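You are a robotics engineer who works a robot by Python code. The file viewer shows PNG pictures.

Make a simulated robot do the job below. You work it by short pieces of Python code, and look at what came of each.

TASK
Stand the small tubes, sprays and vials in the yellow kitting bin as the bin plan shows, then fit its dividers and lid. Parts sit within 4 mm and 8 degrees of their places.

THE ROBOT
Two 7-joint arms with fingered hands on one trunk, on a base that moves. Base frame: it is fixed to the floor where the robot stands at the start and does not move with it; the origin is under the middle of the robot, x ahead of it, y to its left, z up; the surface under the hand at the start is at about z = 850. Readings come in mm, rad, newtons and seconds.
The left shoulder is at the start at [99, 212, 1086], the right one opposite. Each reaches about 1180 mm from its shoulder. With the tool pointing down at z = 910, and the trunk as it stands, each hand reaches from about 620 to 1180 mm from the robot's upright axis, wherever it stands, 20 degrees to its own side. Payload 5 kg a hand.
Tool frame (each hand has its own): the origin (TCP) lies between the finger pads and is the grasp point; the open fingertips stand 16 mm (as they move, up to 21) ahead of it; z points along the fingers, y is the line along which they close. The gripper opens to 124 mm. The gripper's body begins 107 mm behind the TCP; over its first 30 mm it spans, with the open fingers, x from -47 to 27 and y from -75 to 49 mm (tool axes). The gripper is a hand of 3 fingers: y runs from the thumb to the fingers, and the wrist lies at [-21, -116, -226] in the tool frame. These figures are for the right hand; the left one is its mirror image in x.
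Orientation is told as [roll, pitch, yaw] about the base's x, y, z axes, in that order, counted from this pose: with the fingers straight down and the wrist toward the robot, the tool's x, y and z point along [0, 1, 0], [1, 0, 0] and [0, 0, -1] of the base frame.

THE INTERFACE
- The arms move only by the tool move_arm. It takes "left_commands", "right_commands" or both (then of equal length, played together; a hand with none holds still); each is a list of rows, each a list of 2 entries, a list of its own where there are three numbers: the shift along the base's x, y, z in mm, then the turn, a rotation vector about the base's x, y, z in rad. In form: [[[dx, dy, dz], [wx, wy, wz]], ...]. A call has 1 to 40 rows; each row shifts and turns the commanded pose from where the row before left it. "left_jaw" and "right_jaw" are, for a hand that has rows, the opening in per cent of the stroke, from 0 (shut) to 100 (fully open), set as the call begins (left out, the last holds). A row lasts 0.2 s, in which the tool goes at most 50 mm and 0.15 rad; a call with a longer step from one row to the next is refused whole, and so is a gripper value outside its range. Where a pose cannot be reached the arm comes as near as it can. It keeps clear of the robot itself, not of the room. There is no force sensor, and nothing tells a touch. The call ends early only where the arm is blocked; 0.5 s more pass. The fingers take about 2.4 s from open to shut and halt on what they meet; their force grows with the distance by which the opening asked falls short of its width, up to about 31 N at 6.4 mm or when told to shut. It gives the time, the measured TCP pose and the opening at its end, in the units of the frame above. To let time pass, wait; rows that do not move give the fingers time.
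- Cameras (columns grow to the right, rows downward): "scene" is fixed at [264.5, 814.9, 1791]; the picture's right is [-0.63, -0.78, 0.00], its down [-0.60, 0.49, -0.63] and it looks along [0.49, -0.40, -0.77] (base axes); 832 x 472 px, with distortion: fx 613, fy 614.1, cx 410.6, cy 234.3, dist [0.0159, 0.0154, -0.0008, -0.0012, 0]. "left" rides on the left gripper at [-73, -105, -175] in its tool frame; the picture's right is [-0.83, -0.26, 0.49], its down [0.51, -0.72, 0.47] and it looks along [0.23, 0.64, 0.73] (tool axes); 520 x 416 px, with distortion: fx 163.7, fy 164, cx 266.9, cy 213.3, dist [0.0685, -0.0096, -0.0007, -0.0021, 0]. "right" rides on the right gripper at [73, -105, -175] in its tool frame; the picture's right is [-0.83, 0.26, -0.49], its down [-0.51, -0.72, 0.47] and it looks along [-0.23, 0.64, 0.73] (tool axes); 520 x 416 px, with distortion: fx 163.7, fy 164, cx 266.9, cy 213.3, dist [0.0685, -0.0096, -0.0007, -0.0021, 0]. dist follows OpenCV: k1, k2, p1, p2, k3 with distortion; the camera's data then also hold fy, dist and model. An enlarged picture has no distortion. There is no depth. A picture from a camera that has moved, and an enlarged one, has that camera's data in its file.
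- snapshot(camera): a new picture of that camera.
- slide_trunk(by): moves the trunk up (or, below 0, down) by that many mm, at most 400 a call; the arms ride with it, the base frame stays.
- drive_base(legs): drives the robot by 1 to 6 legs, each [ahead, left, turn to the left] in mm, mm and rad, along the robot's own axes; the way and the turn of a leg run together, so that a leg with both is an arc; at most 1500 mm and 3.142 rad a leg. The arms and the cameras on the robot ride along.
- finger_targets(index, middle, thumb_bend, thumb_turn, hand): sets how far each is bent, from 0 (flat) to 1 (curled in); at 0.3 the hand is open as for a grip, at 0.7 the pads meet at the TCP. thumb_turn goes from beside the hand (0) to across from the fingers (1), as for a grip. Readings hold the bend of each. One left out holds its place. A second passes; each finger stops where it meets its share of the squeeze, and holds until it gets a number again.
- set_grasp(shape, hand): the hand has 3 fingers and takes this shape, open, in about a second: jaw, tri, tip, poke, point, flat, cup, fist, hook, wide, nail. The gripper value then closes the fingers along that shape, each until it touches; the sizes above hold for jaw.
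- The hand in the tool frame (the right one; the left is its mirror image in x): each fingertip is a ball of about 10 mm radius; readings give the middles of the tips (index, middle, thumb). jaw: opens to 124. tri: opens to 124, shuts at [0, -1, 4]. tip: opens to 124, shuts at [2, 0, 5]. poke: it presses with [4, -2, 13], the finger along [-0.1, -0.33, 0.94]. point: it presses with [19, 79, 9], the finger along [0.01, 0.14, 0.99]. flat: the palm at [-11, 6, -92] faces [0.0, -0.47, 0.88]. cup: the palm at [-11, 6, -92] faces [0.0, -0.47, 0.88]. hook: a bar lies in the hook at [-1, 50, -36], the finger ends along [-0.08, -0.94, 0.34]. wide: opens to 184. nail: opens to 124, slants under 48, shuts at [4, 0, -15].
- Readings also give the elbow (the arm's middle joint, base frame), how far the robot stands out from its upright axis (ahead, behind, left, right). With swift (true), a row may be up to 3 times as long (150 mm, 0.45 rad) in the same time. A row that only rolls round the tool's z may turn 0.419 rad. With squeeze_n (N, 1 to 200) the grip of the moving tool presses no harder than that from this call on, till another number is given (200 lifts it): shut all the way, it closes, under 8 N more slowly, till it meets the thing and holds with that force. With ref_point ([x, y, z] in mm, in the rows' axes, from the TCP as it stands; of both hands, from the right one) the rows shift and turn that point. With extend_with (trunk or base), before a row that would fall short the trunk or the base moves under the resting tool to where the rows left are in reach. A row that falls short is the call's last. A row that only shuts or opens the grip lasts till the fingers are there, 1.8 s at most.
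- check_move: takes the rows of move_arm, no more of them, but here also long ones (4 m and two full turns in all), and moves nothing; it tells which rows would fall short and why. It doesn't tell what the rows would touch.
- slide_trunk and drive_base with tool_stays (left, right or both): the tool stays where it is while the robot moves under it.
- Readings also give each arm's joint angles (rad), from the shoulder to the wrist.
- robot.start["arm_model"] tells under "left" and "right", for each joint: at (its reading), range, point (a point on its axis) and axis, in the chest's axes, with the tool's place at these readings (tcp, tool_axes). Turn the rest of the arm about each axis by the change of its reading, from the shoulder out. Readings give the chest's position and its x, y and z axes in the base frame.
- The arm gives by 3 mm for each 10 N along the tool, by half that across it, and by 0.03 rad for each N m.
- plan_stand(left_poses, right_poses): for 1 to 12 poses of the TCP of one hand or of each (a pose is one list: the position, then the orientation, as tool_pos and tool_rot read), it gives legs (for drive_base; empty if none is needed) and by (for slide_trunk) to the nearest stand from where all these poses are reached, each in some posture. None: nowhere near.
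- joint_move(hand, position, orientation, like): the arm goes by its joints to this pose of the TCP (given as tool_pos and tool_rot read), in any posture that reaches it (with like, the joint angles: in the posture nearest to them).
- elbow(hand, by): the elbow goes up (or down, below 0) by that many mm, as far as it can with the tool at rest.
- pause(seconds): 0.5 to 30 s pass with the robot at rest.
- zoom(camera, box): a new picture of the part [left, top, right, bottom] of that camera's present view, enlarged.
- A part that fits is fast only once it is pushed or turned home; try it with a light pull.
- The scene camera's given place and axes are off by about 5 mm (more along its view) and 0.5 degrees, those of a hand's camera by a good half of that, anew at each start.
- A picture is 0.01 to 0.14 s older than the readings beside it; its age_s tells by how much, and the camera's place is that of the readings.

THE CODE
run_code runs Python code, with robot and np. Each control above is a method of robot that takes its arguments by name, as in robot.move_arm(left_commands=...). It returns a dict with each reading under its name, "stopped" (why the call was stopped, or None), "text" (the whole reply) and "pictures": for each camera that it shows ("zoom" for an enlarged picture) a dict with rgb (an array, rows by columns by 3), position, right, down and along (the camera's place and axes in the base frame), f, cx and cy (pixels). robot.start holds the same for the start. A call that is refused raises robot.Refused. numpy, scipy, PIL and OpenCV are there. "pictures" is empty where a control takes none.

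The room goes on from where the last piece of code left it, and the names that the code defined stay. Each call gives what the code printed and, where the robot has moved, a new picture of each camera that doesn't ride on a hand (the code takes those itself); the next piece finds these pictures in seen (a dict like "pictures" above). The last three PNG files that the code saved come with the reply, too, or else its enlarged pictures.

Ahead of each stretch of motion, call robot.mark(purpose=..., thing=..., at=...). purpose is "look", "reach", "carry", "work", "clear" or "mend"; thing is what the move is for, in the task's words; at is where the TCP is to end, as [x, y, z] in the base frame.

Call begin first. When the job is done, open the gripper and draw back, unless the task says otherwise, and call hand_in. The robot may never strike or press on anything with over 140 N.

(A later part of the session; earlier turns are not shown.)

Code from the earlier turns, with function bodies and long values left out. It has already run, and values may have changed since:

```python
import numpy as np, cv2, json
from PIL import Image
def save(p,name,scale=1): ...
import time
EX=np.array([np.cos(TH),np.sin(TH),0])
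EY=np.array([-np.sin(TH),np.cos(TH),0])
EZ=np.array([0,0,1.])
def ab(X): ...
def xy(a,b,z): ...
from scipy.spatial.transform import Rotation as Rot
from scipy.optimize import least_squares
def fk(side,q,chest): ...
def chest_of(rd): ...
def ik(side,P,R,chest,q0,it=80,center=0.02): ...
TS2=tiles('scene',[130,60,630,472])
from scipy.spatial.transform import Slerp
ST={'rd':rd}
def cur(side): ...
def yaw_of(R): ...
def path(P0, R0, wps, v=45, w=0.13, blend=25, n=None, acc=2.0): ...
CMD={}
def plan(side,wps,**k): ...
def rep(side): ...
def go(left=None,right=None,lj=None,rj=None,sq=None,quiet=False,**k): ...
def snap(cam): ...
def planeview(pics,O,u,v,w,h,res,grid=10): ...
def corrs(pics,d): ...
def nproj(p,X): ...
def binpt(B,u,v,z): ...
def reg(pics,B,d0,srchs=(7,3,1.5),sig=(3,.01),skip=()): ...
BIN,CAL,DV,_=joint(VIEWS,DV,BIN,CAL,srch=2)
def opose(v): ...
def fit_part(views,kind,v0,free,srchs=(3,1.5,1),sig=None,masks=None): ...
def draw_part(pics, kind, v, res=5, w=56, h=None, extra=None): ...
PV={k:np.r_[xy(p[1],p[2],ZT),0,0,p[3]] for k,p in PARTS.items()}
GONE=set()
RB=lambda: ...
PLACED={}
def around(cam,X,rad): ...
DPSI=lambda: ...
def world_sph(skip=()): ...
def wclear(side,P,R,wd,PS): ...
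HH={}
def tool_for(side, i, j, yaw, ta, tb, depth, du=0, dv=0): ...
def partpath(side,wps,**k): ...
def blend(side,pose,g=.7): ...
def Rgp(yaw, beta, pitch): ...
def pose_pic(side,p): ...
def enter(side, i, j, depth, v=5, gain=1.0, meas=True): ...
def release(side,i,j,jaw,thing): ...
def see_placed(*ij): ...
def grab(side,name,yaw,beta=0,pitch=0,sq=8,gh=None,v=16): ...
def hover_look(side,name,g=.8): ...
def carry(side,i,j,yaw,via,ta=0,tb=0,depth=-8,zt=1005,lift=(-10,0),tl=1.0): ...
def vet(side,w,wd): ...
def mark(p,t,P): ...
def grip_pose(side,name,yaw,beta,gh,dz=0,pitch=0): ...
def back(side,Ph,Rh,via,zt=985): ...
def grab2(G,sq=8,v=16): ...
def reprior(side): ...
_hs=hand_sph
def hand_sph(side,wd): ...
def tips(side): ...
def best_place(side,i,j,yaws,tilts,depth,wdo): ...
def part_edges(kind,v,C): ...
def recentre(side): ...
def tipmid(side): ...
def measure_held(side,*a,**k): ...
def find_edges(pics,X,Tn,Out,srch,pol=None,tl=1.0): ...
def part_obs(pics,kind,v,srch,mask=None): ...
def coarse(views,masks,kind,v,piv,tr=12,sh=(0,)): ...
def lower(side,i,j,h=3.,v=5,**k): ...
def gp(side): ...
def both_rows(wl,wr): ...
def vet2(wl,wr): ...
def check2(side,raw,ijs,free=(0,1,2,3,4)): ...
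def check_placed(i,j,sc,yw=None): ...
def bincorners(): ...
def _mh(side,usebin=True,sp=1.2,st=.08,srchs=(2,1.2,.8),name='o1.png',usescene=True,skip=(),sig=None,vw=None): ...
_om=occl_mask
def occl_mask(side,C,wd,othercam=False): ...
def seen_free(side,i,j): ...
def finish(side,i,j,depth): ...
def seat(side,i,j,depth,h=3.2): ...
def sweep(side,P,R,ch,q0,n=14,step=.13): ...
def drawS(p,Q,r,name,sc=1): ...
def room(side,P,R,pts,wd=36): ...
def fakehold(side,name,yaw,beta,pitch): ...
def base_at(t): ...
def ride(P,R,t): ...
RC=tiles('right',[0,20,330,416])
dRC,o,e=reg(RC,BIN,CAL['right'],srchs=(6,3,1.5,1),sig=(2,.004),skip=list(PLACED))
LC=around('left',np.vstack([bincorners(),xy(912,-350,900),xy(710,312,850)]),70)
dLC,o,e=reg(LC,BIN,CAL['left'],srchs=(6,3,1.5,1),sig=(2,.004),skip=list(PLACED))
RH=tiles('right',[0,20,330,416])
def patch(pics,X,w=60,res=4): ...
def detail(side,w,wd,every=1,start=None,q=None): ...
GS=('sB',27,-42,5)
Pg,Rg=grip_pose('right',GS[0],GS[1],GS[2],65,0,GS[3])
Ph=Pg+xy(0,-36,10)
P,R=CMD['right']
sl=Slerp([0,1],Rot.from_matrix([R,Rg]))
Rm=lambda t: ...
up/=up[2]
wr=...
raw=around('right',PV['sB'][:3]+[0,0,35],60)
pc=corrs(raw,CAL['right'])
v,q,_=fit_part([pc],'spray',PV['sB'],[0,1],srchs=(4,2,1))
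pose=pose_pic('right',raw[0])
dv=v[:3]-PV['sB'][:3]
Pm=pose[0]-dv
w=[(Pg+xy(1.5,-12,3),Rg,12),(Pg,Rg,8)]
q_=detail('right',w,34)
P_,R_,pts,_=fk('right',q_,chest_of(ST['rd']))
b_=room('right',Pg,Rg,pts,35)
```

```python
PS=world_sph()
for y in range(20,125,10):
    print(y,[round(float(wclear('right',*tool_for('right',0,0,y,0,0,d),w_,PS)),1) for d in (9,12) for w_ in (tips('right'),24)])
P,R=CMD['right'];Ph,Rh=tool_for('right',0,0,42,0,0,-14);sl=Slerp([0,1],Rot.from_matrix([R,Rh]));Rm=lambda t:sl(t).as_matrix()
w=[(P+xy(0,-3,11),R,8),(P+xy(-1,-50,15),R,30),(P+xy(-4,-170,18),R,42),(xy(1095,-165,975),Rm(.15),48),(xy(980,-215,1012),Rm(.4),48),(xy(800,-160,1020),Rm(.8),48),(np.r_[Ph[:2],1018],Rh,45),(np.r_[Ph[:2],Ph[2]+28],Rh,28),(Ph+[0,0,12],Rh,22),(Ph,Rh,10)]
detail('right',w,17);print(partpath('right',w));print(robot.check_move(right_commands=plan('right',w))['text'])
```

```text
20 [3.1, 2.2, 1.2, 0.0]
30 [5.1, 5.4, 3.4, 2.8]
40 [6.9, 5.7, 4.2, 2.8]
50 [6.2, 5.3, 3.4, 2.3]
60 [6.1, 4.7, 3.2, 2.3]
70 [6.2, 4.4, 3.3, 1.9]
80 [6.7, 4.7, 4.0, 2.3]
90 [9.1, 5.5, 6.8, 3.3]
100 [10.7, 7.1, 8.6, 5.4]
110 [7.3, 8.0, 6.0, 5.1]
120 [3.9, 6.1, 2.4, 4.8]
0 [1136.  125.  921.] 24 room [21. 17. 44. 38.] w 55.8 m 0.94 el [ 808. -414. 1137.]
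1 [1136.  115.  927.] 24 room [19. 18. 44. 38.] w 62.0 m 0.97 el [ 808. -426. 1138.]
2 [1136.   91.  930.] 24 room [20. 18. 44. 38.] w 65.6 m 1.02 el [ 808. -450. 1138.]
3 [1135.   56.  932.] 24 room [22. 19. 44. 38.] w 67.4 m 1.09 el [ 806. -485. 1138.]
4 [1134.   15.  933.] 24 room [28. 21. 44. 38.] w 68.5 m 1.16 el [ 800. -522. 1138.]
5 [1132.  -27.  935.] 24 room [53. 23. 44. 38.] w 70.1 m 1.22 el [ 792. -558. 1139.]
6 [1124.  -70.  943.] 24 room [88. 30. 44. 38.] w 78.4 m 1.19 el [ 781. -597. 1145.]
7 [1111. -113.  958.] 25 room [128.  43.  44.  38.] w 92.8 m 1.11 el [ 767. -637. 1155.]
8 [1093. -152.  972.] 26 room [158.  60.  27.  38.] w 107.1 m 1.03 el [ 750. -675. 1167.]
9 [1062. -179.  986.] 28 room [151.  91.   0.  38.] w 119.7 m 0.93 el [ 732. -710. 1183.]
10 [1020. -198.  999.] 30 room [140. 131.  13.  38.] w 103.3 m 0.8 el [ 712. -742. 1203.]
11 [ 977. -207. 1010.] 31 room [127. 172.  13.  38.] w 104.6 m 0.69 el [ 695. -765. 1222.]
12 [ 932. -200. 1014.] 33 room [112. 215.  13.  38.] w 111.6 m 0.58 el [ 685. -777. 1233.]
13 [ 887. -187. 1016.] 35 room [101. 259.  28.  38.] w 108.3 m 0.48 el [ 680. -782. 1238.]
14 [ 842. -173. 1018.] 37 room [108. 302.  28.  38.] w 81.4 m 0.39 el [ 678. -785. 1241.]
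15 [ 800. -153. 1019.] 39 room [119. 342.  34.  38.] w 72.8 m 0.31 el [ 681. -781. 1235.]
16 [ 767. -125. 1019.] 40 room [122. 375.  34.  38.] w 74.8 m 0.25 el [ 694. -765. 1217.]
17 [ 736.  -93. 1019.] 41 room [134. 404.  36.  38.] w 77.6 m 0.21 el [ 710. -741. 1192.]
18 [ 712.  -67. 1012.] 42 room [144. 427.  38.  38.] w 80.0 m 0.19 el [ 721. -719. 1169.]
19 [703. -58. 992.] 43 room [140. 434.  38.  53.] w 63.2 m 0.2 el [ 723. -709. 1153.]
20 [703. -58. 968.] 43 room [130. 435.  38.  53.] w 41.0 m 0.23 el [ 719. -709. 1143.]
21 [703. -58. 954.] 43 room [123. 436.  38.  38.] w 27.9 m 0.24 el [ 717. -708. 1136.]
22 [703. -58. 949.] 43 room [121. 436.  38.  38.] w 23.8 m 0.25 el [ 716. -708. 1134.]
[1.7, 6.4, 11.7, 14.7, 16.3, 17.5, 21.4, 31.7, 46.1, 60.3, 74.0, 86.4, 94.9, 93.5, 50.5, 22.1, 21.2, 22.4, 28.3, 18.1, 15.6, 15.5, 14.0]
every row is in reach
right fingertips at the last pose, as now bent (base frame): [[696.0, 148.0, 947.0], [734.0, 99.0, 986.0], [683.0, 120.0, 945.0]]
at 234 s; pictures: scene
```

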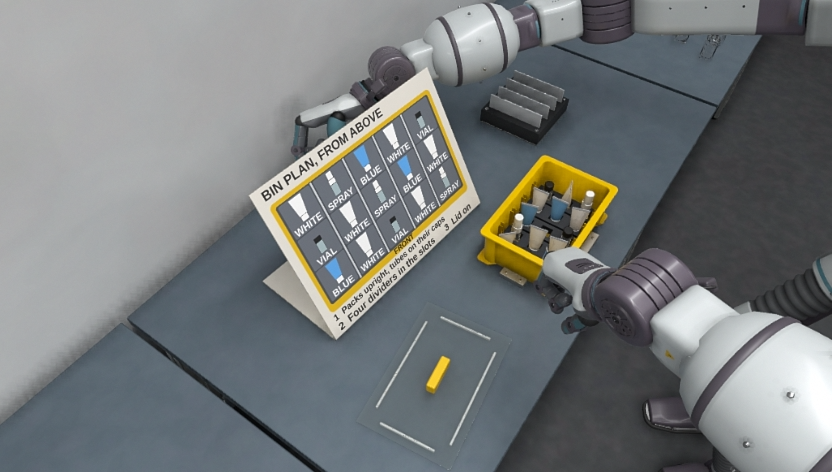

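```python
Ph,Rh=tool_for('right',0,0,102,0,0,-16);sl=Slerp([0,1],Rot.from_matrix([R,Rh]));Rm=lambda t:sl(t).as_matrix()
w=[(P+xy(0,-3,11),R,8),(P+xy(-1,-50,15),R,30),(P+xy(-4,-170,18),R,42),(xy(1092,-165,975),Rm(.04),48),(xy(975,-215,1012),Rm(.3),48),(xy(790,-165,1020),Rm(.8),48),(np.r_[Ph[:2],1018],Rh,45),(np.r_[Ph[:2],Ph[2]+28],Rh,28),(Ph+[0,0,12],Rh,22),(Ph,Rh,10)]
detail('right',w,17);print(partpath('right',w));print(robot.check_move(right_commands=plan('right',w))['text'])
```

```text
0 [1136.  125.  921.] 24 room [21. 17. 44. 38.] w 55.7 m 0.94 el [ 808. -414. 1137.]
1 [1136.  116.  927.] 24 room [19. 18. 44. 38.] w 61.8 m 0.97 el [ 808. -425. 1138.]
2 [1136.   93.  930.] 24 room [20. 18. 44. 38.] w 65.4 m 1.02 el [ 808. -448. 1138.]
3 [1135.   59.  932.] 24 room [22. 19. 44. 38.] w 67.3 m 1.09 el [ 806. -482. 1137.]
4 [1134.   19.  933.] 24 room [26. 21. 44. 38.] w 68.3 m 1.15 el [ 801. -518. 1138.]
5 [1133.  -21.  934.] 24 room [49. 22. 44. 38.] w 69.4 m 1.21 el [ 793. -553. 1139.]
6 [1126.  -62.  941.] 24 room [81. 29. 44. 38.] w 76.4 m 1.2 el [ 783. -590. 1143.]
7 [1112. -104.  955.] 25 room [119.  42.  44.  38.] w 89.9 m 1.12 el [ 770. -630. 1153.]
8 [1098. -145.  969.] 26 room [158.  56.  27.  38.] w 103.8 m 1.05 el [ 754. -667. 1164.]
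9 [1070. -175.  982.] 31 room [155.  80.   0.  38.] w 117.3 m 0.98 el [ 739. -696. 1173.]
10 [1029. -192.  995.] 38 room [140. 116.  13.  38.] w 104.7 m 0.85 el [ 726. -717. 1180.]
11 [ 988. -207. 1007.] 45 room [127. 152.  28.  39.] w 100.1 m 0.76 el [ 715. -733. 1188.]
12 [ 952. -209. 1013.] 52 room [114. 174.  28.  43.] w 104.0 m 0.71 el [ 712. -737. 1187.]
13 [ 918. -200. 1014.] 59 room [101. 183.  28.  43.] w 109.2 m 0.69 el [ 715. -730. 1179.]
14 [ 885. -191. 1016.] 67 room [ 94. 193.  20.  43.] w 113.8 m 0.69 el [ 719. -721. 1169.]
15 [ 851. -181. 1017.] 74 room [ 90. 204.  37.  43.] w 92.3 m 0.69 el [ 724. -710. 1158.]
16 [ 817. -172. 1019.] 81 room [ 88. 217.  38.  43.] w 77.7 m 0.69 el [ 730. -696. 1146.]
17 [ 786. -154. 1020.] 87 room [ 94. 232.  38.  43.] w 73.0 m 0.71 el [ 739. -673. 1131.]
18 [ 759. -124. 1019.] 93 room [100. 247.  39.  43.] w 73.6 m 0.71 el [ 751. -639. 1113.]
19 [ 732.  -89. 1019.] 97 room [ 87. 264.  42.  43.] w 79.8 m 0.69 el [ 762. -599. 1097.]
20 [ 712.  -63. 1012.] 101 room [ 72. 277.  43.  43.] w 79.0 m 0.66 el [ 767. -565. 1084.]
21 [705. -53. 992.] 103 room [ 60. 282.  43.  43.] w 62.1 m 0.66 el [ 765. -554. 1073.]
22 [705. -53. 970.] 103 room [ 52. 282.  43.  43.] w 41.2 m 0.67 el [ 760. -554. 1064.]
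23 [705. -53. 955.] 103 room [ 47. 282.  43.  43.] w 29.2 m 0.67 el [ 757. -554. 1058.]
24 [705. -53. 951.] 103 room [ 46. 282.  43.  43.] w 25.3 m 0.67 el [ 756. -554. 1055.]
[1.7, 6.2, 11.5, 14.6, 16.1, 17.2, 20.2, 29.4, 43.1, 56.8, 70.1, 82.7, 92.7, 97.3, 90.0, 57.3, 29.1, 21.1, 21.3, 26.2, 29.0, 18.0, 15.3, 15.5, 15.5]
every row is in reach
right fingertips at the last pose, as now bent (base frame): [[682.0, 148.0, 950.0], [743.0, 156.0, 988.0], [700.0, 122.0, 947.0]]
at 234 s; pictures: scene
```

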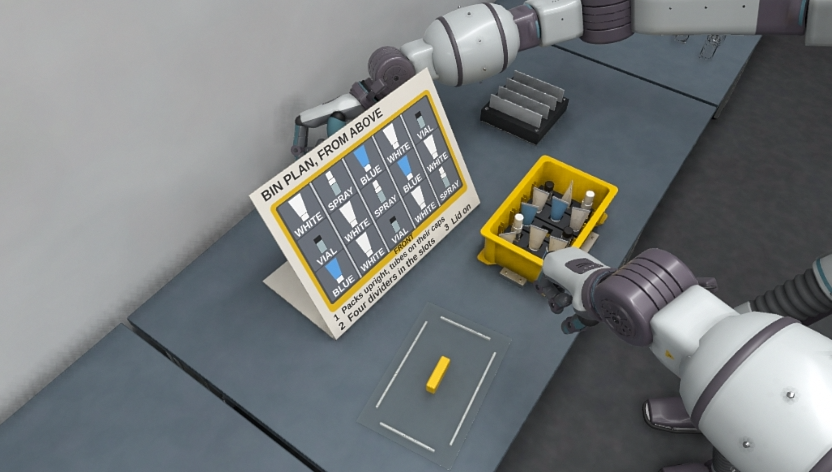

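```python
mark('carry','spray',tool_for('right',0,0,102,0,0,10)[0]);go(right=w);v,raw=measure_held('right',sp=2,st=.08,srchs=(4,3,2,1.2,.8))
```

```text
right ab [706.9 -52.6 949.1] yaw 102.7 z-axis [-38.8  -6.6] gap 11.2 tips [[2.8, 15.3, 5.0], [0.4, -17.0, 3.2]] elbow [ 779. -556. 1108.] err [ 2.   0.5 -1.6]
reg 47 0.03 shift [-0.3 -1.  -0.8] true-cmd [ 0.8  0.9 -2.6]
other reg 52 0.08
moved [-1.7  0.5  0.5] [-0.1  1.8] 0.0 [(16, 16), (38, 43), (45, 45)] sd [0.14 0.13 0.09] | base [ -0.7   1.7 882.6] tilt [ 1.7 -0.6]
in hand: base [-40.1  -2.4  52.2] grip [ 3.2 -0.2  3.7]
at 240 s; pictures: scene, o1.png
```

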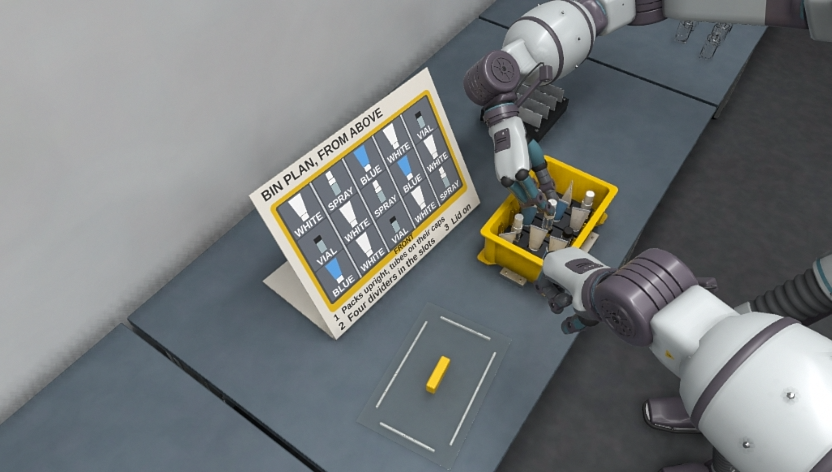

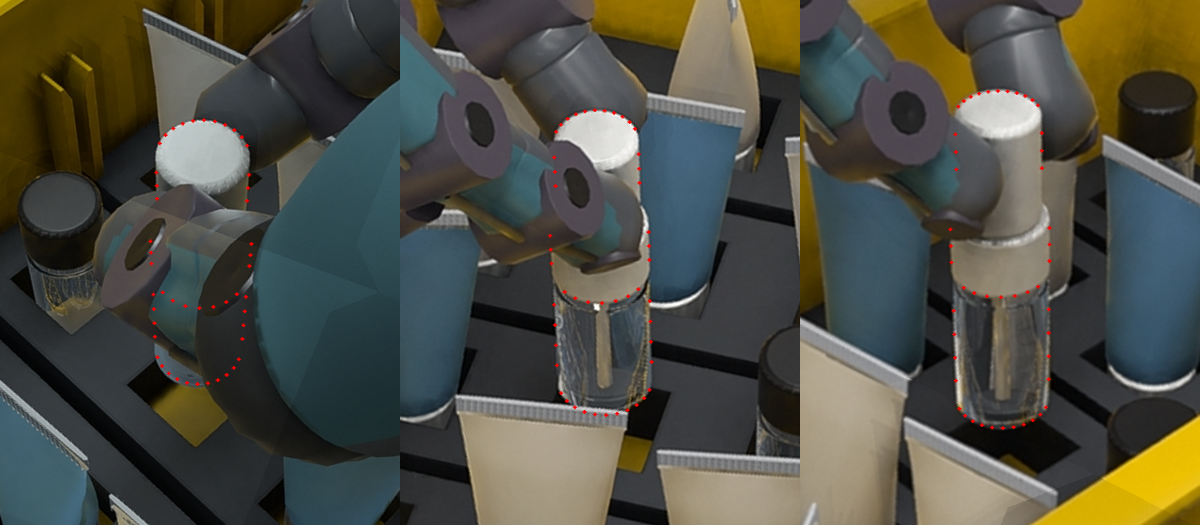

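```python
ok=seat('right',0,0,11.5)
print('open clear',wclear('right',*CMD['right'],25,world_sph()))
```

```text
right ab [706.6 -53.8 939.2] yaw 102.7 z-axis [-38.8  -6.6] gap 11.2 tips [[2.8, 15.3, 5.0], [0.4, -17.0, 3.2]] elbow [ 779. -563. 1106.] err [0.1 0.1 1.8]
reg 46 0.05 shift [-0.2  0.5  0.5] true-cmd [-0.9  0.3  1.5]
other reg 52 0.08
moved [0.  0.1 0.1] [0.2 0.1] 0.0 [(16, 16), (31, 35), (41, 44)] sd [0.17 0.16 0.08] | base [ -0.7   0.4 873.4] tilt [ 1.8 -0.9]
in hand: base [-40.   -2.3  52.1] grip [ 3.2 -0.4  3.6]
right ab [706.2 -54.3 922.8] yaw 102.5 z-axis [-38.9  -6.5] gap 11.2 tips [[2.8, 15.3, 5.0], [0.4, -17.0, 3.2]] elbow [ 772. -564. 1097.] err [ 0.1 -0.5  0.2]
reg 39 0.03 shift [-1.  -0.7 -0.6] true-cmd [-0.  -0.3 -0.6]
other reg 48 0.07
moved [ 0.3 -0.1  0.2] [ 0.  -0.2] 0.0 [(16, 16), (26, 30), (28, 30)] sd [0.29 0.27 0.09] | base [ -0.2  -0.4 856.8] tilt [ 1.7 -0.7]
in hand: base [-40.1  -2.5  51.8] grip [ 3.3 -0.5  3.4]
seated True
open clear 4.9089989465147
at 242 s; pictures: scene, o1.png
```

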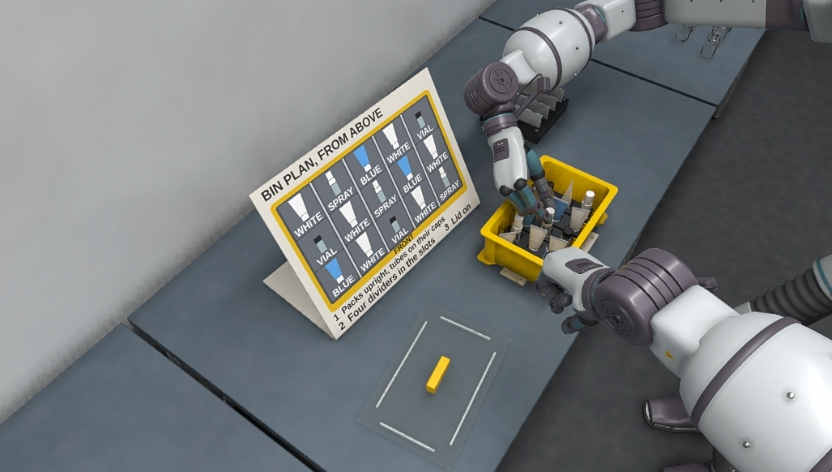

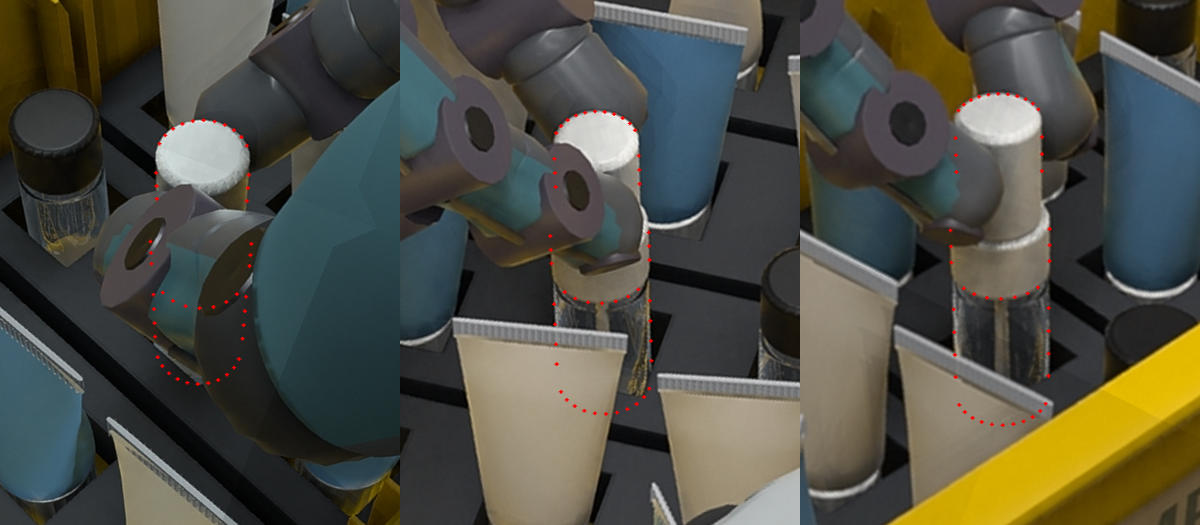

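```python
release('right',0,0,18.5,'spray');time.sleep(.5)
raw=around('left',bincorners(),35)
PLACED_=dict(PLACED)
Image.fromarray(check2('left',raw,[(0,0)])).save('o1.png')
pc=corrs(RC,dRC)
Image.fromarray(planeview(pc,xy(912.7,-352.5,920),EX,-EY,170,170,5,grid=10)).save('o2.png')
print(BIN)
```

```text
open clearance 5.3
right ab [706.  -54.3 923.1] yaw 102.6 z-axis [-38.8  -6.5] gap 20.6 tips [[2.3, 20.3, 6.0], [-0.1, -22.1, 4.8]] elbow [ 772. -564. 1097.] err [-0.1 -0.4  0.5]
(0, 0) spray offset [  1.4   0.1 853.9] tilt [ 0.1 -0. ] 78 [(28, 30), (27, 30)]
{'a': 699.7819153499559, 'b': -54.40283087757002, 'psi': 0.27968153000336815, 'zf': 868.6699168484267, 'z0': 852.3891154878808, 'zr': 932.0998140007442, 'pa': np.float64(42.01497936852274), 'pb': np.float64(44.00415446108401), 'w': 11.369224523333395, 'ia': 69.42575014084406, 'ib': 113.50348320162782, 'oa': 82.05417593914532, 'ob': 126.12378789550708, 'z0s': 853.4}
at 244 s; pictures: scene, o1.png, o2.png
```

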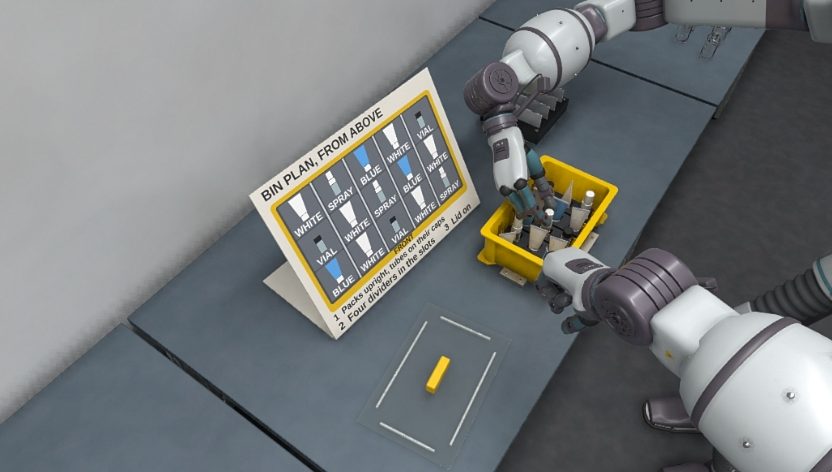

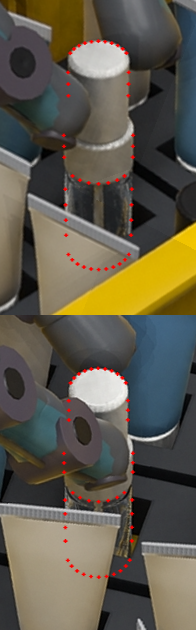

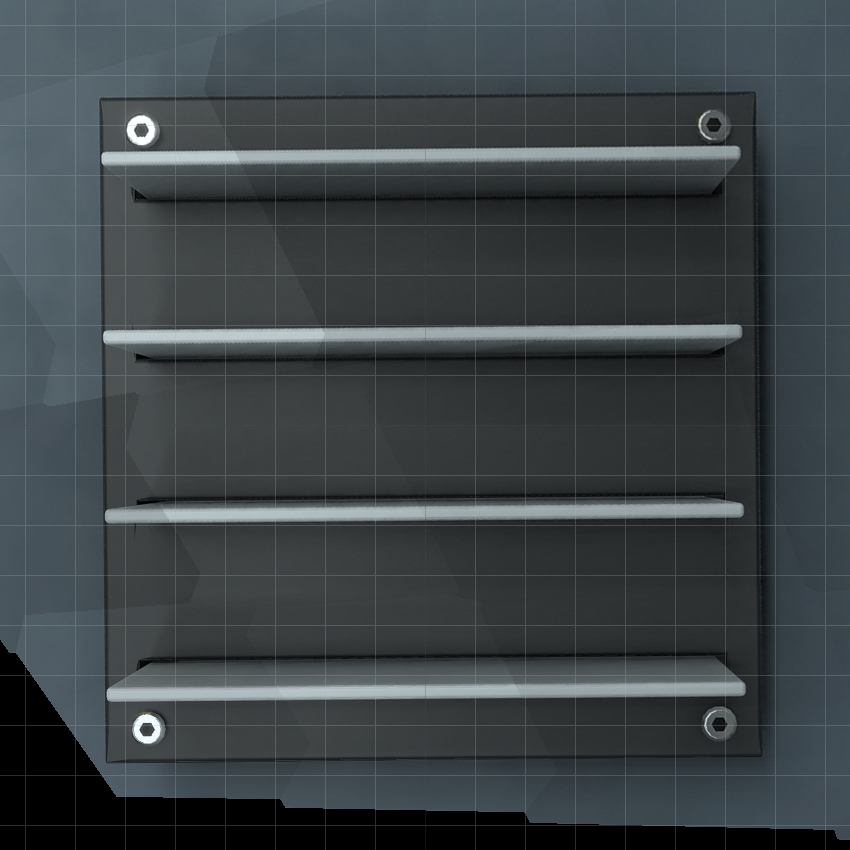

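```python
DV=dict(L=128.5,T=3.0,H=65.)
def dpose(v): return np.array(v[:3]),RB()@Rot.from_rotvec(v[3:6]).as_matrix()
def box_edges(hx,hy,z0,z1,step=6,inset=3):
    # returns local points (as unit coords), tangents, the two face normals
    E=[];h=np.array([hx,hy,(z1-z0)/2])
    for k in range(3):
        i,j=[m for m in range(3) if m!=k];n=int(max(1,round(2*(h[k]-inset)/step))) if h[k]>inset+1 else 0
        ts=np.linspace(-(h[k]-inset),h[k]-inset,n+1)/h[k] if n else [0.]
        for si in(-1,1):
            for sj in(-1,1):
                for t in ts:
                    p=np.zeros(3);p[k]=t;p[i]=si;p[j]=sj;E.append(np.r_[p,np.eye(3)[k],si*np.eye(3)[i],sj*np.eye(3)[j]])
    return np.array(E)
DE=box_edges(64.25,1.5,-65,0)
def dlocal(E,D): return np.c_[E[:,0]*D['L']/2,E[:,1]*D['T']/2,(E[:,2]-1)*D['H']/2]
def dsil(v,C,D):
    O,Ro=dpose(v);X=O+dlocal(DE,D)@Ro.T;V=C-X;V/=np.linalg.norm(V,axis=1)[:,None]
    f1=((DE[:,6:9]@Ro.T)*V).sum(1);f2=((DE[:,9:12]@Ro.T)*V).sum(1);k=np.where(f1*f2<0)[0]
    Tn=DE[k,3:6]@Ro.T;Out=np.cross(Tn,V[k]);Out/=np.linalg.norm(Out,axis=1)[:,None]+1e-9
    Out*=np.sign((Out*((DE[k,6:9]+DE[k,9:12])@Ro.T)).sum(1))[:,None]
    return k,X[k],Tn,Out
def ray_box(C,X,O,Ro,lo,hi,pad=0.,short=2.):
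    c=(C-O)@Ro;d=(X-C)@Ro;n=np.linalg.norm(d,axis=1);d=d/n[:,None];d[np.abs(d)<1e-9]=1e-9
    t1=(np.array(lo)-pad-c)/d;t2=(np.array(hi)+pad-c)/d;a=np.minimum(t1,t2).max(1);b=np.maximum(t1,t2).min(1)
    return (a<b)&(a<n-short)&(b>0)
def div_obs(views,v,D,srch,masks,pol=None):
    out=[]
    for pics,m in zip(views,masks):
        k,X,Tn,Out=dsil(v,pics[0]['position'],D);ok=m(X) if m else np.ones(len(k),bool)
        k,X,Tn,Out=k[ok],X[ok],Tn[ok],Out[ok]
        o=find_edges(pics,X,Tn,Out,srch,None if pol is None else [pol]*len(X),tl=1.2);o[:,0]=k[o[:,0].astype(int)];out.append((o,len(k)))
    return out
def div_res(views,obs,v,D):
    O,Ro=dpose(v);r=[]
    for pics,(o,_) in zip(views,obs):
        X=O+dlocal(DE[o[:,0].astype(int)],D)@Ro.T;uv,z=nproj(pics[0],X);r.append(((uv-o[:,1:3])*o[:,3:5]).sum(1)*z)
    return r
def fit_div(views,v0,masks,srchs=(3,1.5,.8),sig=(2,2,2,.04,.04,.04),D=None,pol=None):
    D=D or DV;v=np.array(v0,float)
    for s in srchs:
        obs=div_obs(views,v,D,s,masks,pol)
        so=least_squares(lambda x:np.r_[np.concatenate(div_res(views,obs,x,D))/.3,(x-v0)/sig],v,loss='cauchy',x_scale=[1,1,1,.02,.02,.02]);v=so.x
    r=div_res(views,obs,v,D);return v,[(int((np.abs(x)<.4).sum()),n) for x,(_,n) in zip(r,obs)],obs
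def draw_div(pics,v,m=None,res=4,w=150,h=100,D=None,X0=None):
    D=D or DV;O,Ro=dpose(v);Xc=O-Ro[:,2]*D['H']/2 if X0 is None else X0;C=pics[0]['position'];n=Xc-C;dd=np.linalg.norm(n);n/=dd;u=np.cross(n,EZ);u/=np.linalg.norm(u);vv=np.cross(n,u)
    im=planeview(pics,Xc,u,vv,w,h,res,grid=0);k,X,_,_=dsil(v,C,D);ok=m(X) if m else np.ones(len(X),bool)
    Y=C+(X-C)*(dd/((X-C)@n))[:,None]-Xc
    for y,g in zip(Y,ok):cv2.circle(im,(int(round((y@u+w/2)*res*8)),int(round((y@vv+h/2)*res*8))),10,(255,0,0) if g else (0,200,255),-1,cv2.LINE_AA,3)
    return im
dRH,o,e=reg(RH,BIN,CAL['right'],srchs=(4,2,1),sig=(1.5,.003),skip=list(PLACED));print(len(o),e)
RK={k:np.r_[xy(911.9,b_,918.5),0,0,0] for k,b_ in enumerate((-298.3,-334.3,-370.3,-406.3))}
def rackmask(k,C):
    def m(X):
        ok=X[:,2]>887
        for j,v in RK.items():
            if j!=k: ok&=~ray_box(C,X,*dpose(v),[-64.3,-1.5,-65],[64.3,1.5,0],pad=1.5)
        return ok
    return m
VR=[corrs(RC,dRC),corrs(TS2,CAL['scene']),corrs(LC,dLC),corrs(RH,dRH)]
ims=[]
for k in RK:
    ms=[rackmask(k,p[0]['position']) for p in VR]
    RK[k],q,obs=fit_div(VR,RK[k],ms,srchs=(2,1.2,.8));print(k,ab(RK[k][:3]).round(2),np.degrees(RK[k][3:]).round(2),q,[round(float(np.median(x)),2) if len(x) else None for x in div_res(VR,obs,RK[k],DV)])
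    if k in(0,1):ims.append(np.hstack([draw_div(p,RK[k],m,res=3,w=150,h=120) for p,m in zip(VR,ms)]))
Image.fromarray(np.vstack(ims)).save('o1.png')
```

```text
60 0.018607142199609086
0 [ 912.08 -298.17  918.4 ] [-0.1   0.02  0.01] [(27, 33), (32, 32), (27, 32), (32, 32)] [0.15, -0.15, 0.04, 0.19]
1 [ 912.45 -334.09  918.4 ] [-0.18  0.07 -0.06] [(27, 33), (31, 31), (27, 30), (26, 32)] [0.11, -0.24, 0.03, 0.14]
2 [ 912.74 -370.13  918.42] [-0.31  0.08 -0.08] [(32, 33), (31, 31), (27, 29), (0, 32)] [0.06, -0.24, 0.12, None]
3 [ 913.05 -406.    918.41] [-1.08  0.13 -0.17] [(31, 33), (29, 31), (28, 29), (0, 32)] [0.09, -0.34, 0.11, None]
at 244 s; pictures: o1.png
```

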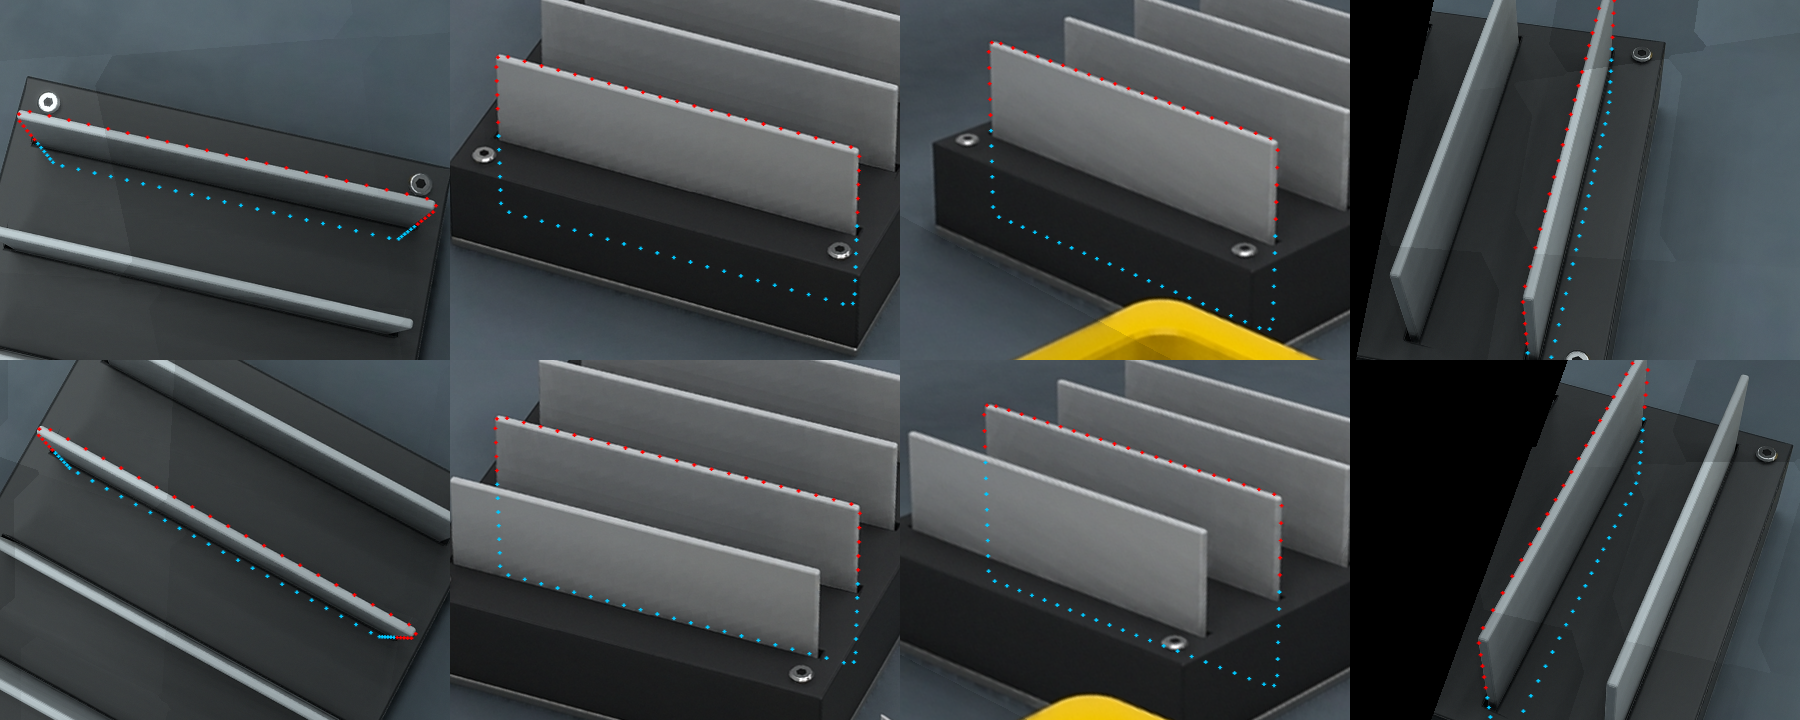

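```python
SHAPE={'left':'tip','right':'tip'}
_hs_tip=_hs
def _hs_jaw(side,wd):
    s=1 if side=='right' else -1;S=[];k=(36-wd)/2
    def cap(a,ra,b,rb,n=4):
        for t in np.linspace(0,1,n):S.append(np.r_[a*(1-t)+b*t,ra*(1-t)+rb*t])
    tt=np.array([0,-(wd/2+11),3.5]);td=tt+[0,-12-.12*k,-22];tm=tt+[0,-20-.6*k,-64]
    cap(tt,11,td,11);cap(td,11,tm,14.5,5);cap(tm,17,np.array([0,-38,-105.]),19)
    for x in(-6,6):S.append(np.r_[td+[x,-4,2],6.5])
    for x0,x1 in((8,12),(-16,-18)):
        ti=np.array([x0,wd/2+9.5,5.5]);idd=ti+[0,10.5+.12*k,-19];im=ti+[0,17+.35*k,-48]
        cap(ti,9.5,idd,9.7);cap(idd,9.7,im,11);cap(im,11,np.array([x1,40,-95.]),13)
        for x in(-6,6):S.append(np.r_[idd+[x,3.5,2],6.])
    S+=[[-8,15,-108,32],[-10,-25,-135,36],[-12,-55,-165,42],[-15,-80,-190,52],[-21,-116,-226,80],[78,-110,-185,32]]
    S=np.array(S,float);S[:,0]*=s;return S
_hand_sph_tip=hand_sph
def hand_sph(side,wd):
    if SHAPE[side]=='jaw':
        if isinstance(wd,tuple):wd=wd[0][1]-wd[1][1]-20.5
        return _hs_jaw(side,wd)
    return _hand_sph_tip(side,wd)
PS=world_sph();Rd=Rgp(90+DPSI(),0,0);print(DPSI(),np.round(RB().T@Rd,3))
for shp in('jaw','tip'):
  SHAPE['right']=shp
  for vb in(66,22,-22,-66):
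    row=[]
    for u0 in range(-42,43,7):
        z=955
        while z>912 and wclear('right',binpt(BIN,u0,vb,z-1),Rd,10,PS)>2:z-=1
        row.append(z+1-918.4)
    print(shp,vb,np.round(row).astype(int))
SHAPE['right']='tip';print(list(range(-42,43,7)))
```

```text
0.5547108084222717 [[-1.  0.  0.]
 [ 0.  1.  0.]
 [ 0.  0. -1.]]
jaw 66 [19 19 20 19 17 18 19 19 20 20 22 24 25]
jaw 22 [19 19 19 19 22 24 25 24 23 25 25 24 25]
jaw -22 [19 20 23 25 25 24 24 25 25 22 18 20 25]
jaw -66 [25 24 22 18 18 19 20 18 19 18 18 19 25]
tip 66 [20 21 20 18 17 18 19 19 19 18 22 24 25]
tip 22 [19 18 17 18 22 24 25 24 22 16 20 25 26]
tip -22 [19 20 20 18 20 25 26 25 23 18 20 20 19]
tip -66 [25 24 22 17 19 19 20 19 18 17 19 19 19]
[-42, -35, -28, -21, -14, -7, 0, 7, 14, 21, 28, 35, 42]
at 244 s; pictures: none, as the robot has not moved
```

```python
SLOT=[(66,-14),(22,-24),(-22,28),(-66,-14)]
GD=5.0   # ball centres below the top edge
def div_grip(k,dz=0):
    O,Ro=dpose(RK[k]);return O+Ro[:,0]*SLOT[k][1]+Ro[:,1]*0.0+EZ*(4.7-GD+dz),Rd
P,R=CMD['right'];up=-R[:,2]*.35+EZ*.65;up/=up[2];sl=Slerp([0,1],Rot.from_matrix([R,Rd]));Rm=lambda t:sl(t).as_matrix()
w1=[(P+20*up,R,14),(P+48*up,Rm(.08),35),(xy(760,-130,1000),Rm(.55),45)]
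detail('right',w1,21)
SHAPE['right']='jaw';print('open jaw',wclear('right',w1[-1][0],w1[-1][1],124,world_sph()),room('right',w1[-1][0],w1[-1][1],ik('right',w1[-1][0],w1[-1][1],chest_of(ST['rd']),ST['rd']['right_joint angles'])[3],124));SHAPE['right']='tip'
```

```text
0 [708. -54. 928.] 103 room [ 39. 280.  43.  43.] w 1.2 m 0.75 el [ 775. -561. 1096.]
1 [711. -53. 942.] 102 room [ 42. 278.  43.  43.] w 10.8 m 0.76 el [ 776. -561. 1099.]
2 [718. -56. 962.] 102 room [ 55. 279.  43.  43.] w 27.4 m 0.76 el [ 778. -568. 1109.]
3 [729. -71. 978.] 100 room [ 81. 286.  42.  43.] w 42.2 m 0.69 el [ 777. -590. 1125.]
4 [741. -95. 987.] 99 room [109. 296.  42.  43.] w 46.5 m 0.62 el [ 772. -620. 1143.]
5 [ 754. -118.  996.] 97 room [129. 308.  39.  43.] w 50.8 m 0.55 el [ 764. -649. 1160.]
6 [ 760. -130. 1000.] 96 room [134. 314.  39.  43.] w 54.1 m 0.51 el [ 758. -663. 1169.]
open jaw 48.199548621165256 (np.float64(130.89135530854114), np.float64(313.9137778102664), np.int64(29), np.int64(47))
at 244 s; pictures: none, as the robot has not moved
```

```python
mark('clear','spray',w1[-1][0]);go(right=w1)
mark('reach','divider',div_grip(0)[0])
ST['rd']=robot.set_grasp(shape='jaw',hand='right');SHAPE['right']='jaw';rep('right');print(ST['rd']['right_fingertips'])
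time.sleep(.4)
raw=around('right',bincorners(),35);ijs=[(i,j) for i in(1,0,-1) for j in(2,1,0,-1,-2)]
im=check2('right',raw,ijs);w_=im.shape[1]//15
Image.fromarray(np.vstack([im[:,:w_*8],np.hstack([im[:,w_*8:],im[:,:w_]*0])])).save('o1.png')
```

```text
right ab [ 760.4 -131.4 1002. ] yaw 96.3 z-axis [-19.1  -1.8] gap 20.6 tips [[2.3, 20.3, 6.0], [-0.1, -22.1, 4.8]] elbow [ 760. -663. 1186.] err [ 0.4 -1.4  2. ]
right ab [ 760.2 -131.8 1002.2] yaw 96.3 z-axis [-19.1  -1.7] gap 121.0 tips [[8.2, 66.7, 4.7], [-0.3, -70.8, 2.7]] elbow [ 760. -663. 1186.] err [ 0.2 -1.8  2.2]
[[8.2, 66.7, 4.7], [-14.6, 68.3, 4.6], [-0.3, -70.8, 2.7]]
(1, 2) tube offset [  0.    0.3 855.3] tilt [-0.6  0.5] -43 [(1, 3), (15, 15)]
(1, 1) spray offset [ -0.1   1.5 854.8] tilt [ 0.2 -0.3] -71 [(2, 3), (30, 31)]
(1, 0) tube offset [ -0.3   1.  853.4] tilt [ 0.1 -0.3] -75 [(15, 15), (20, 20)]
(1, -1) tube offset [ -0.5  -0.7 853.5] tilt [ 0.1 -0.2] 93 [(20, 20), (22, 22)]
(1, -2) vial offset [  0.8  -1.9 852.7] tilt [-0.2  0.9] 0 [(27, 30), (29, 30)]
(0, 2) vial offset [ -0.7   1.9 853.7] tilt [-0.1 -0.7] 68 [(26, 32), (7, 9)]
(0, 1) tube offset [  0.2   1.3 853.9] tilt [-0.1 -2.2] -81 [(21, 22), (27, 27)]
(0, 0) spray offset [  1.8  -0.9 853.5] tilt [-0.2  0.6] 78 [(28, 35), (32, 36)]
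(0, -1) tube offset [ -0.2  -0.8 853.4] tilt [0.1 0.1] -87 [(29, 31), (21, 21)]
(0, -2) tube offset [  1.3   1.5 854.6] tilt [-1.8 -2.3] 21 [(21, 23), (12, 12)]
(-1, 2) tube offset [  0.5   0.6 853.5] tilt [ 0.  -0.6] 37 [(18, 18), (4, 4)]
(-1, 1) tube offset [  0.9   0.1 853.6] tilt [-0.1  0.4] -79 [(25, 26), (16, 16)]
(-1, 0) vial offset [ -0.5  -0.6 853.2] tilt [ 0.5 -0.7] 0 [(28, 33), (29, 30)]
(-1, -1) tube offset [ -0.7   1.3 853.8] tilt [-0.2 -2.2] 110 [(32, 32), (24, 24)]
(-1, -2) spray offset [  1.4   0.2 853.5] tilt [-0.2  0.3] 52 [(35, 35), (30, 33)]
at 246 s; pictures: scene, o1.png
```

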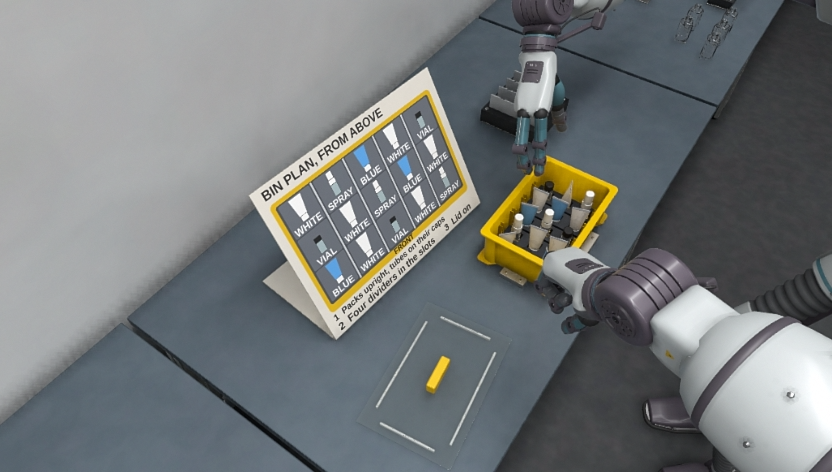

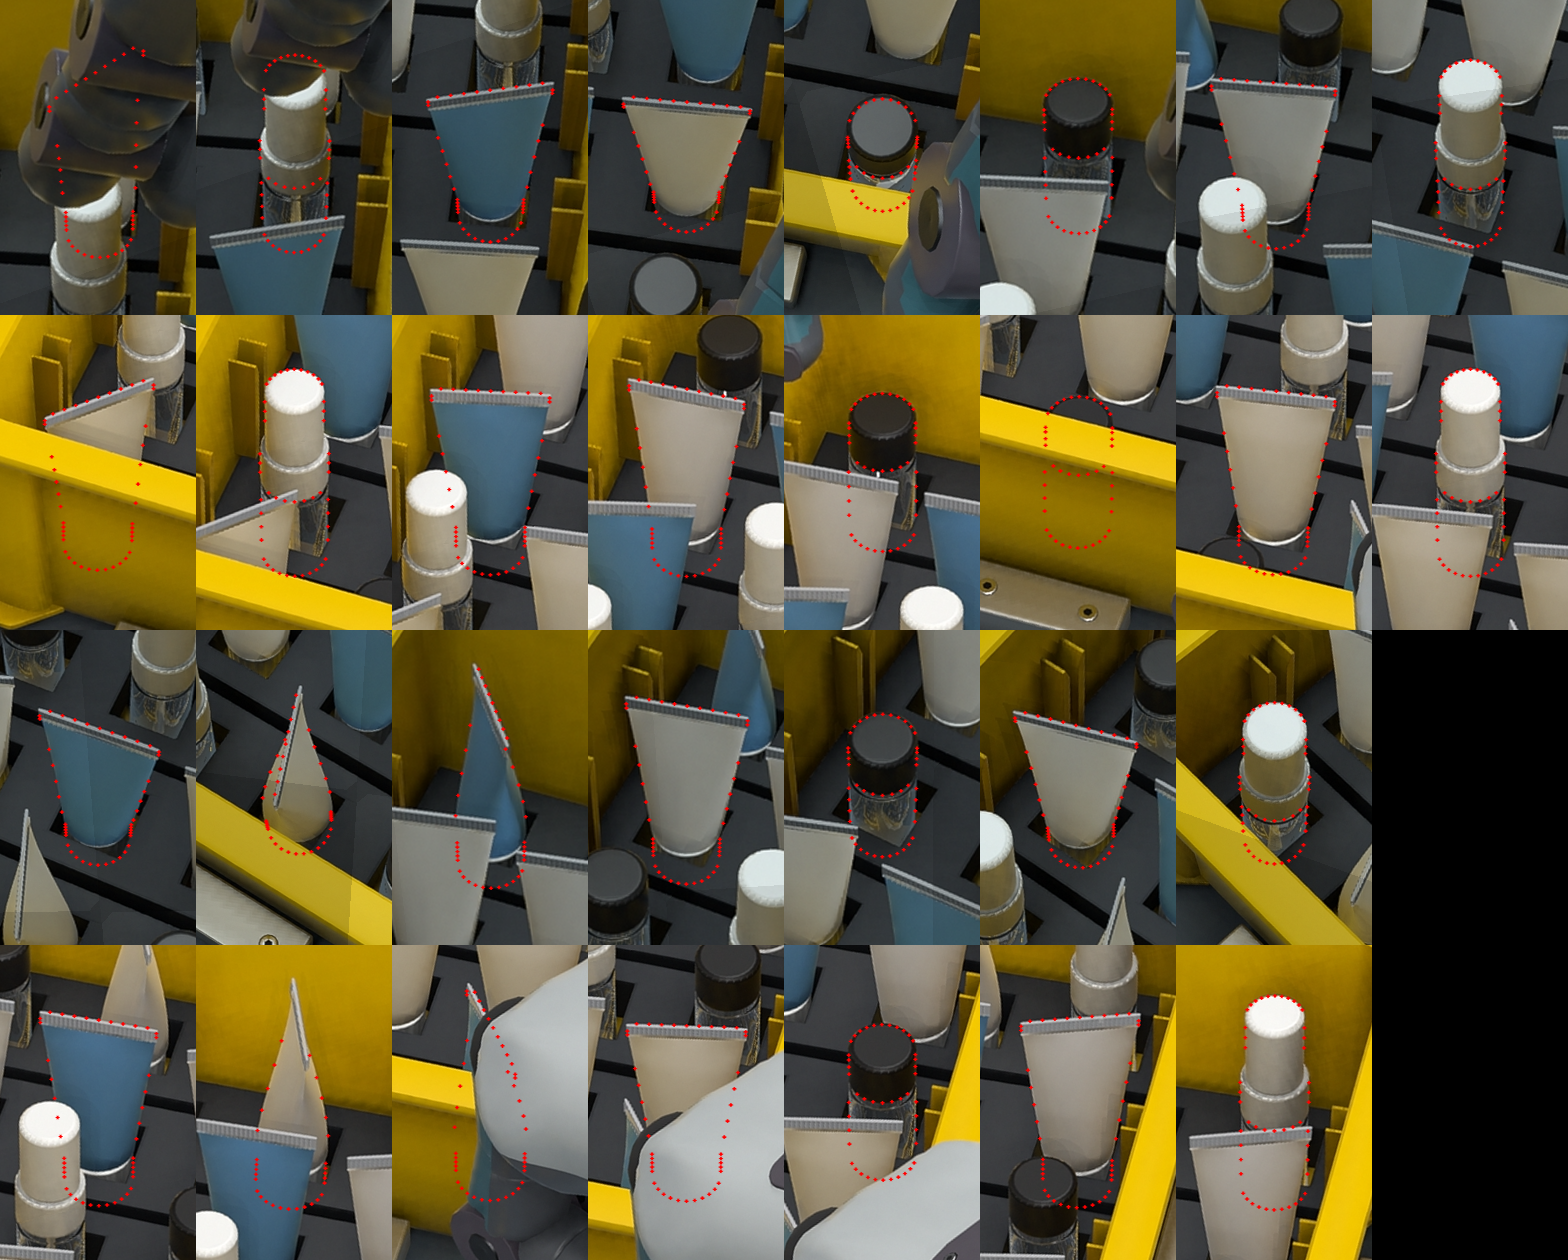

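```python
def div_look(k,g=.8):
    time.sleep(.5);raw=around('right',np.array([dpose(RK[k])[0]+EX*s-EZ*15 for s in(-60,0,60)]),30);pc=corrs(raw,CAL['right'])
    C=pc[0]['position'];m1=rackmask(k,C);m2=_om('right',C,ST['rd']['right_finger_gap']+3);m=lambda X:m1(X)&m2(X)
    v,q,_=fit_div([pc],RK[k],[m],srchs=(3,1.5,.8),sig=(1.5,1.5,.7,.002,.002,.004))
    pose=pose_pic('right',raw[0]);dv=v[:3]-RK[k][:3]
    print('div',k,'hand-world',ab(dv).round(1),np.degrees(v[3:]-RK[k][3:]).round(2),q,'pic-cmd',ab(pose[0]-CMD['right'][0]).round(1),'read-cmd',ab(cur('right')[0]-CMD['right'][0]).round(1),ST['rd']['right_fingertips'])
    Image.fromarray(draw_div(pc,v,m,res=5,w=170,h=130)).save('o1.png')
    ok=q[0][0]>12 and q[0][0]>.65*q[0][1] and np.linalg.norm(dv)<4.5
    if ok:
        Pm=pose[0]-dv;Pm[2]=(Pm[2]+cur('right')[0][2])/2;blend('right',(Pm,pose[1]),g)
    return ok
Pg,_=div_grip(0)
w=[(Pg+xy(-25,22,70),Rd,30),(Pg+[0,0,45],Rd,22),(Pg+[0,0,22],Rd,14)]
print(len(plan('right',w)));detail('right',w,60,every=2)
go(right=w,rj=12);print(div_look(0))
```

```text
11
0 [ 769. -142.  999.] 96 room [123. 312.  41.  47.] w 47.4 m 0.51 el [ 755. -676. 1189.]
2 [ 804. -188.  995.] 94 room [112. 303.  41.  47.] w 50.7 m 0.49 el [ 733. -716. 1208.]
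4 [ 840. -234.  992.] 92 room [126. 295.  41.  47.] w 60.9 m 0.49 el [ 708. -751. 1228.]
6 [ 874. -276.  984.] 91 room [154. 284.  36.  47.] w 49.9 m 0.5 el [ 685. -778. 1247.]
8 [ 896. -297.  960.] 91 room [169. 265.  36.  47.] w 25.9 m 0.56 el [ 681. -781. 1246.]
10 [ 898. -298.  940.] 91 room [171. 263.  36.  47.] w 5.6 m 0.58 el [ 682. -780. 1241.]
right ab [ 899.2 -297.3  940.4] yaw 90.7 z-axis [-0.1 -0. ] gap 15.1 tips [[9.3, 16.3, 4.6], [0.2, -18.4, 3.2]] elbow [ 683. -779. 1238.] err [1.1 1.  0.3]
div 0 hand-world [ 0.3 -0.5 -0. ] [0. 0. 0.] [(12, 13)] pic-cmd [ 0.9 -0.3 -0.4] read-cmd [1.1 1.  0.3] [[9.3, 16.3, 4.6], [-16.0, 17.3, 4.6], [0.2, -18.4, 3.2]]
False
at 249 s; pictures: scene, o1.png
```

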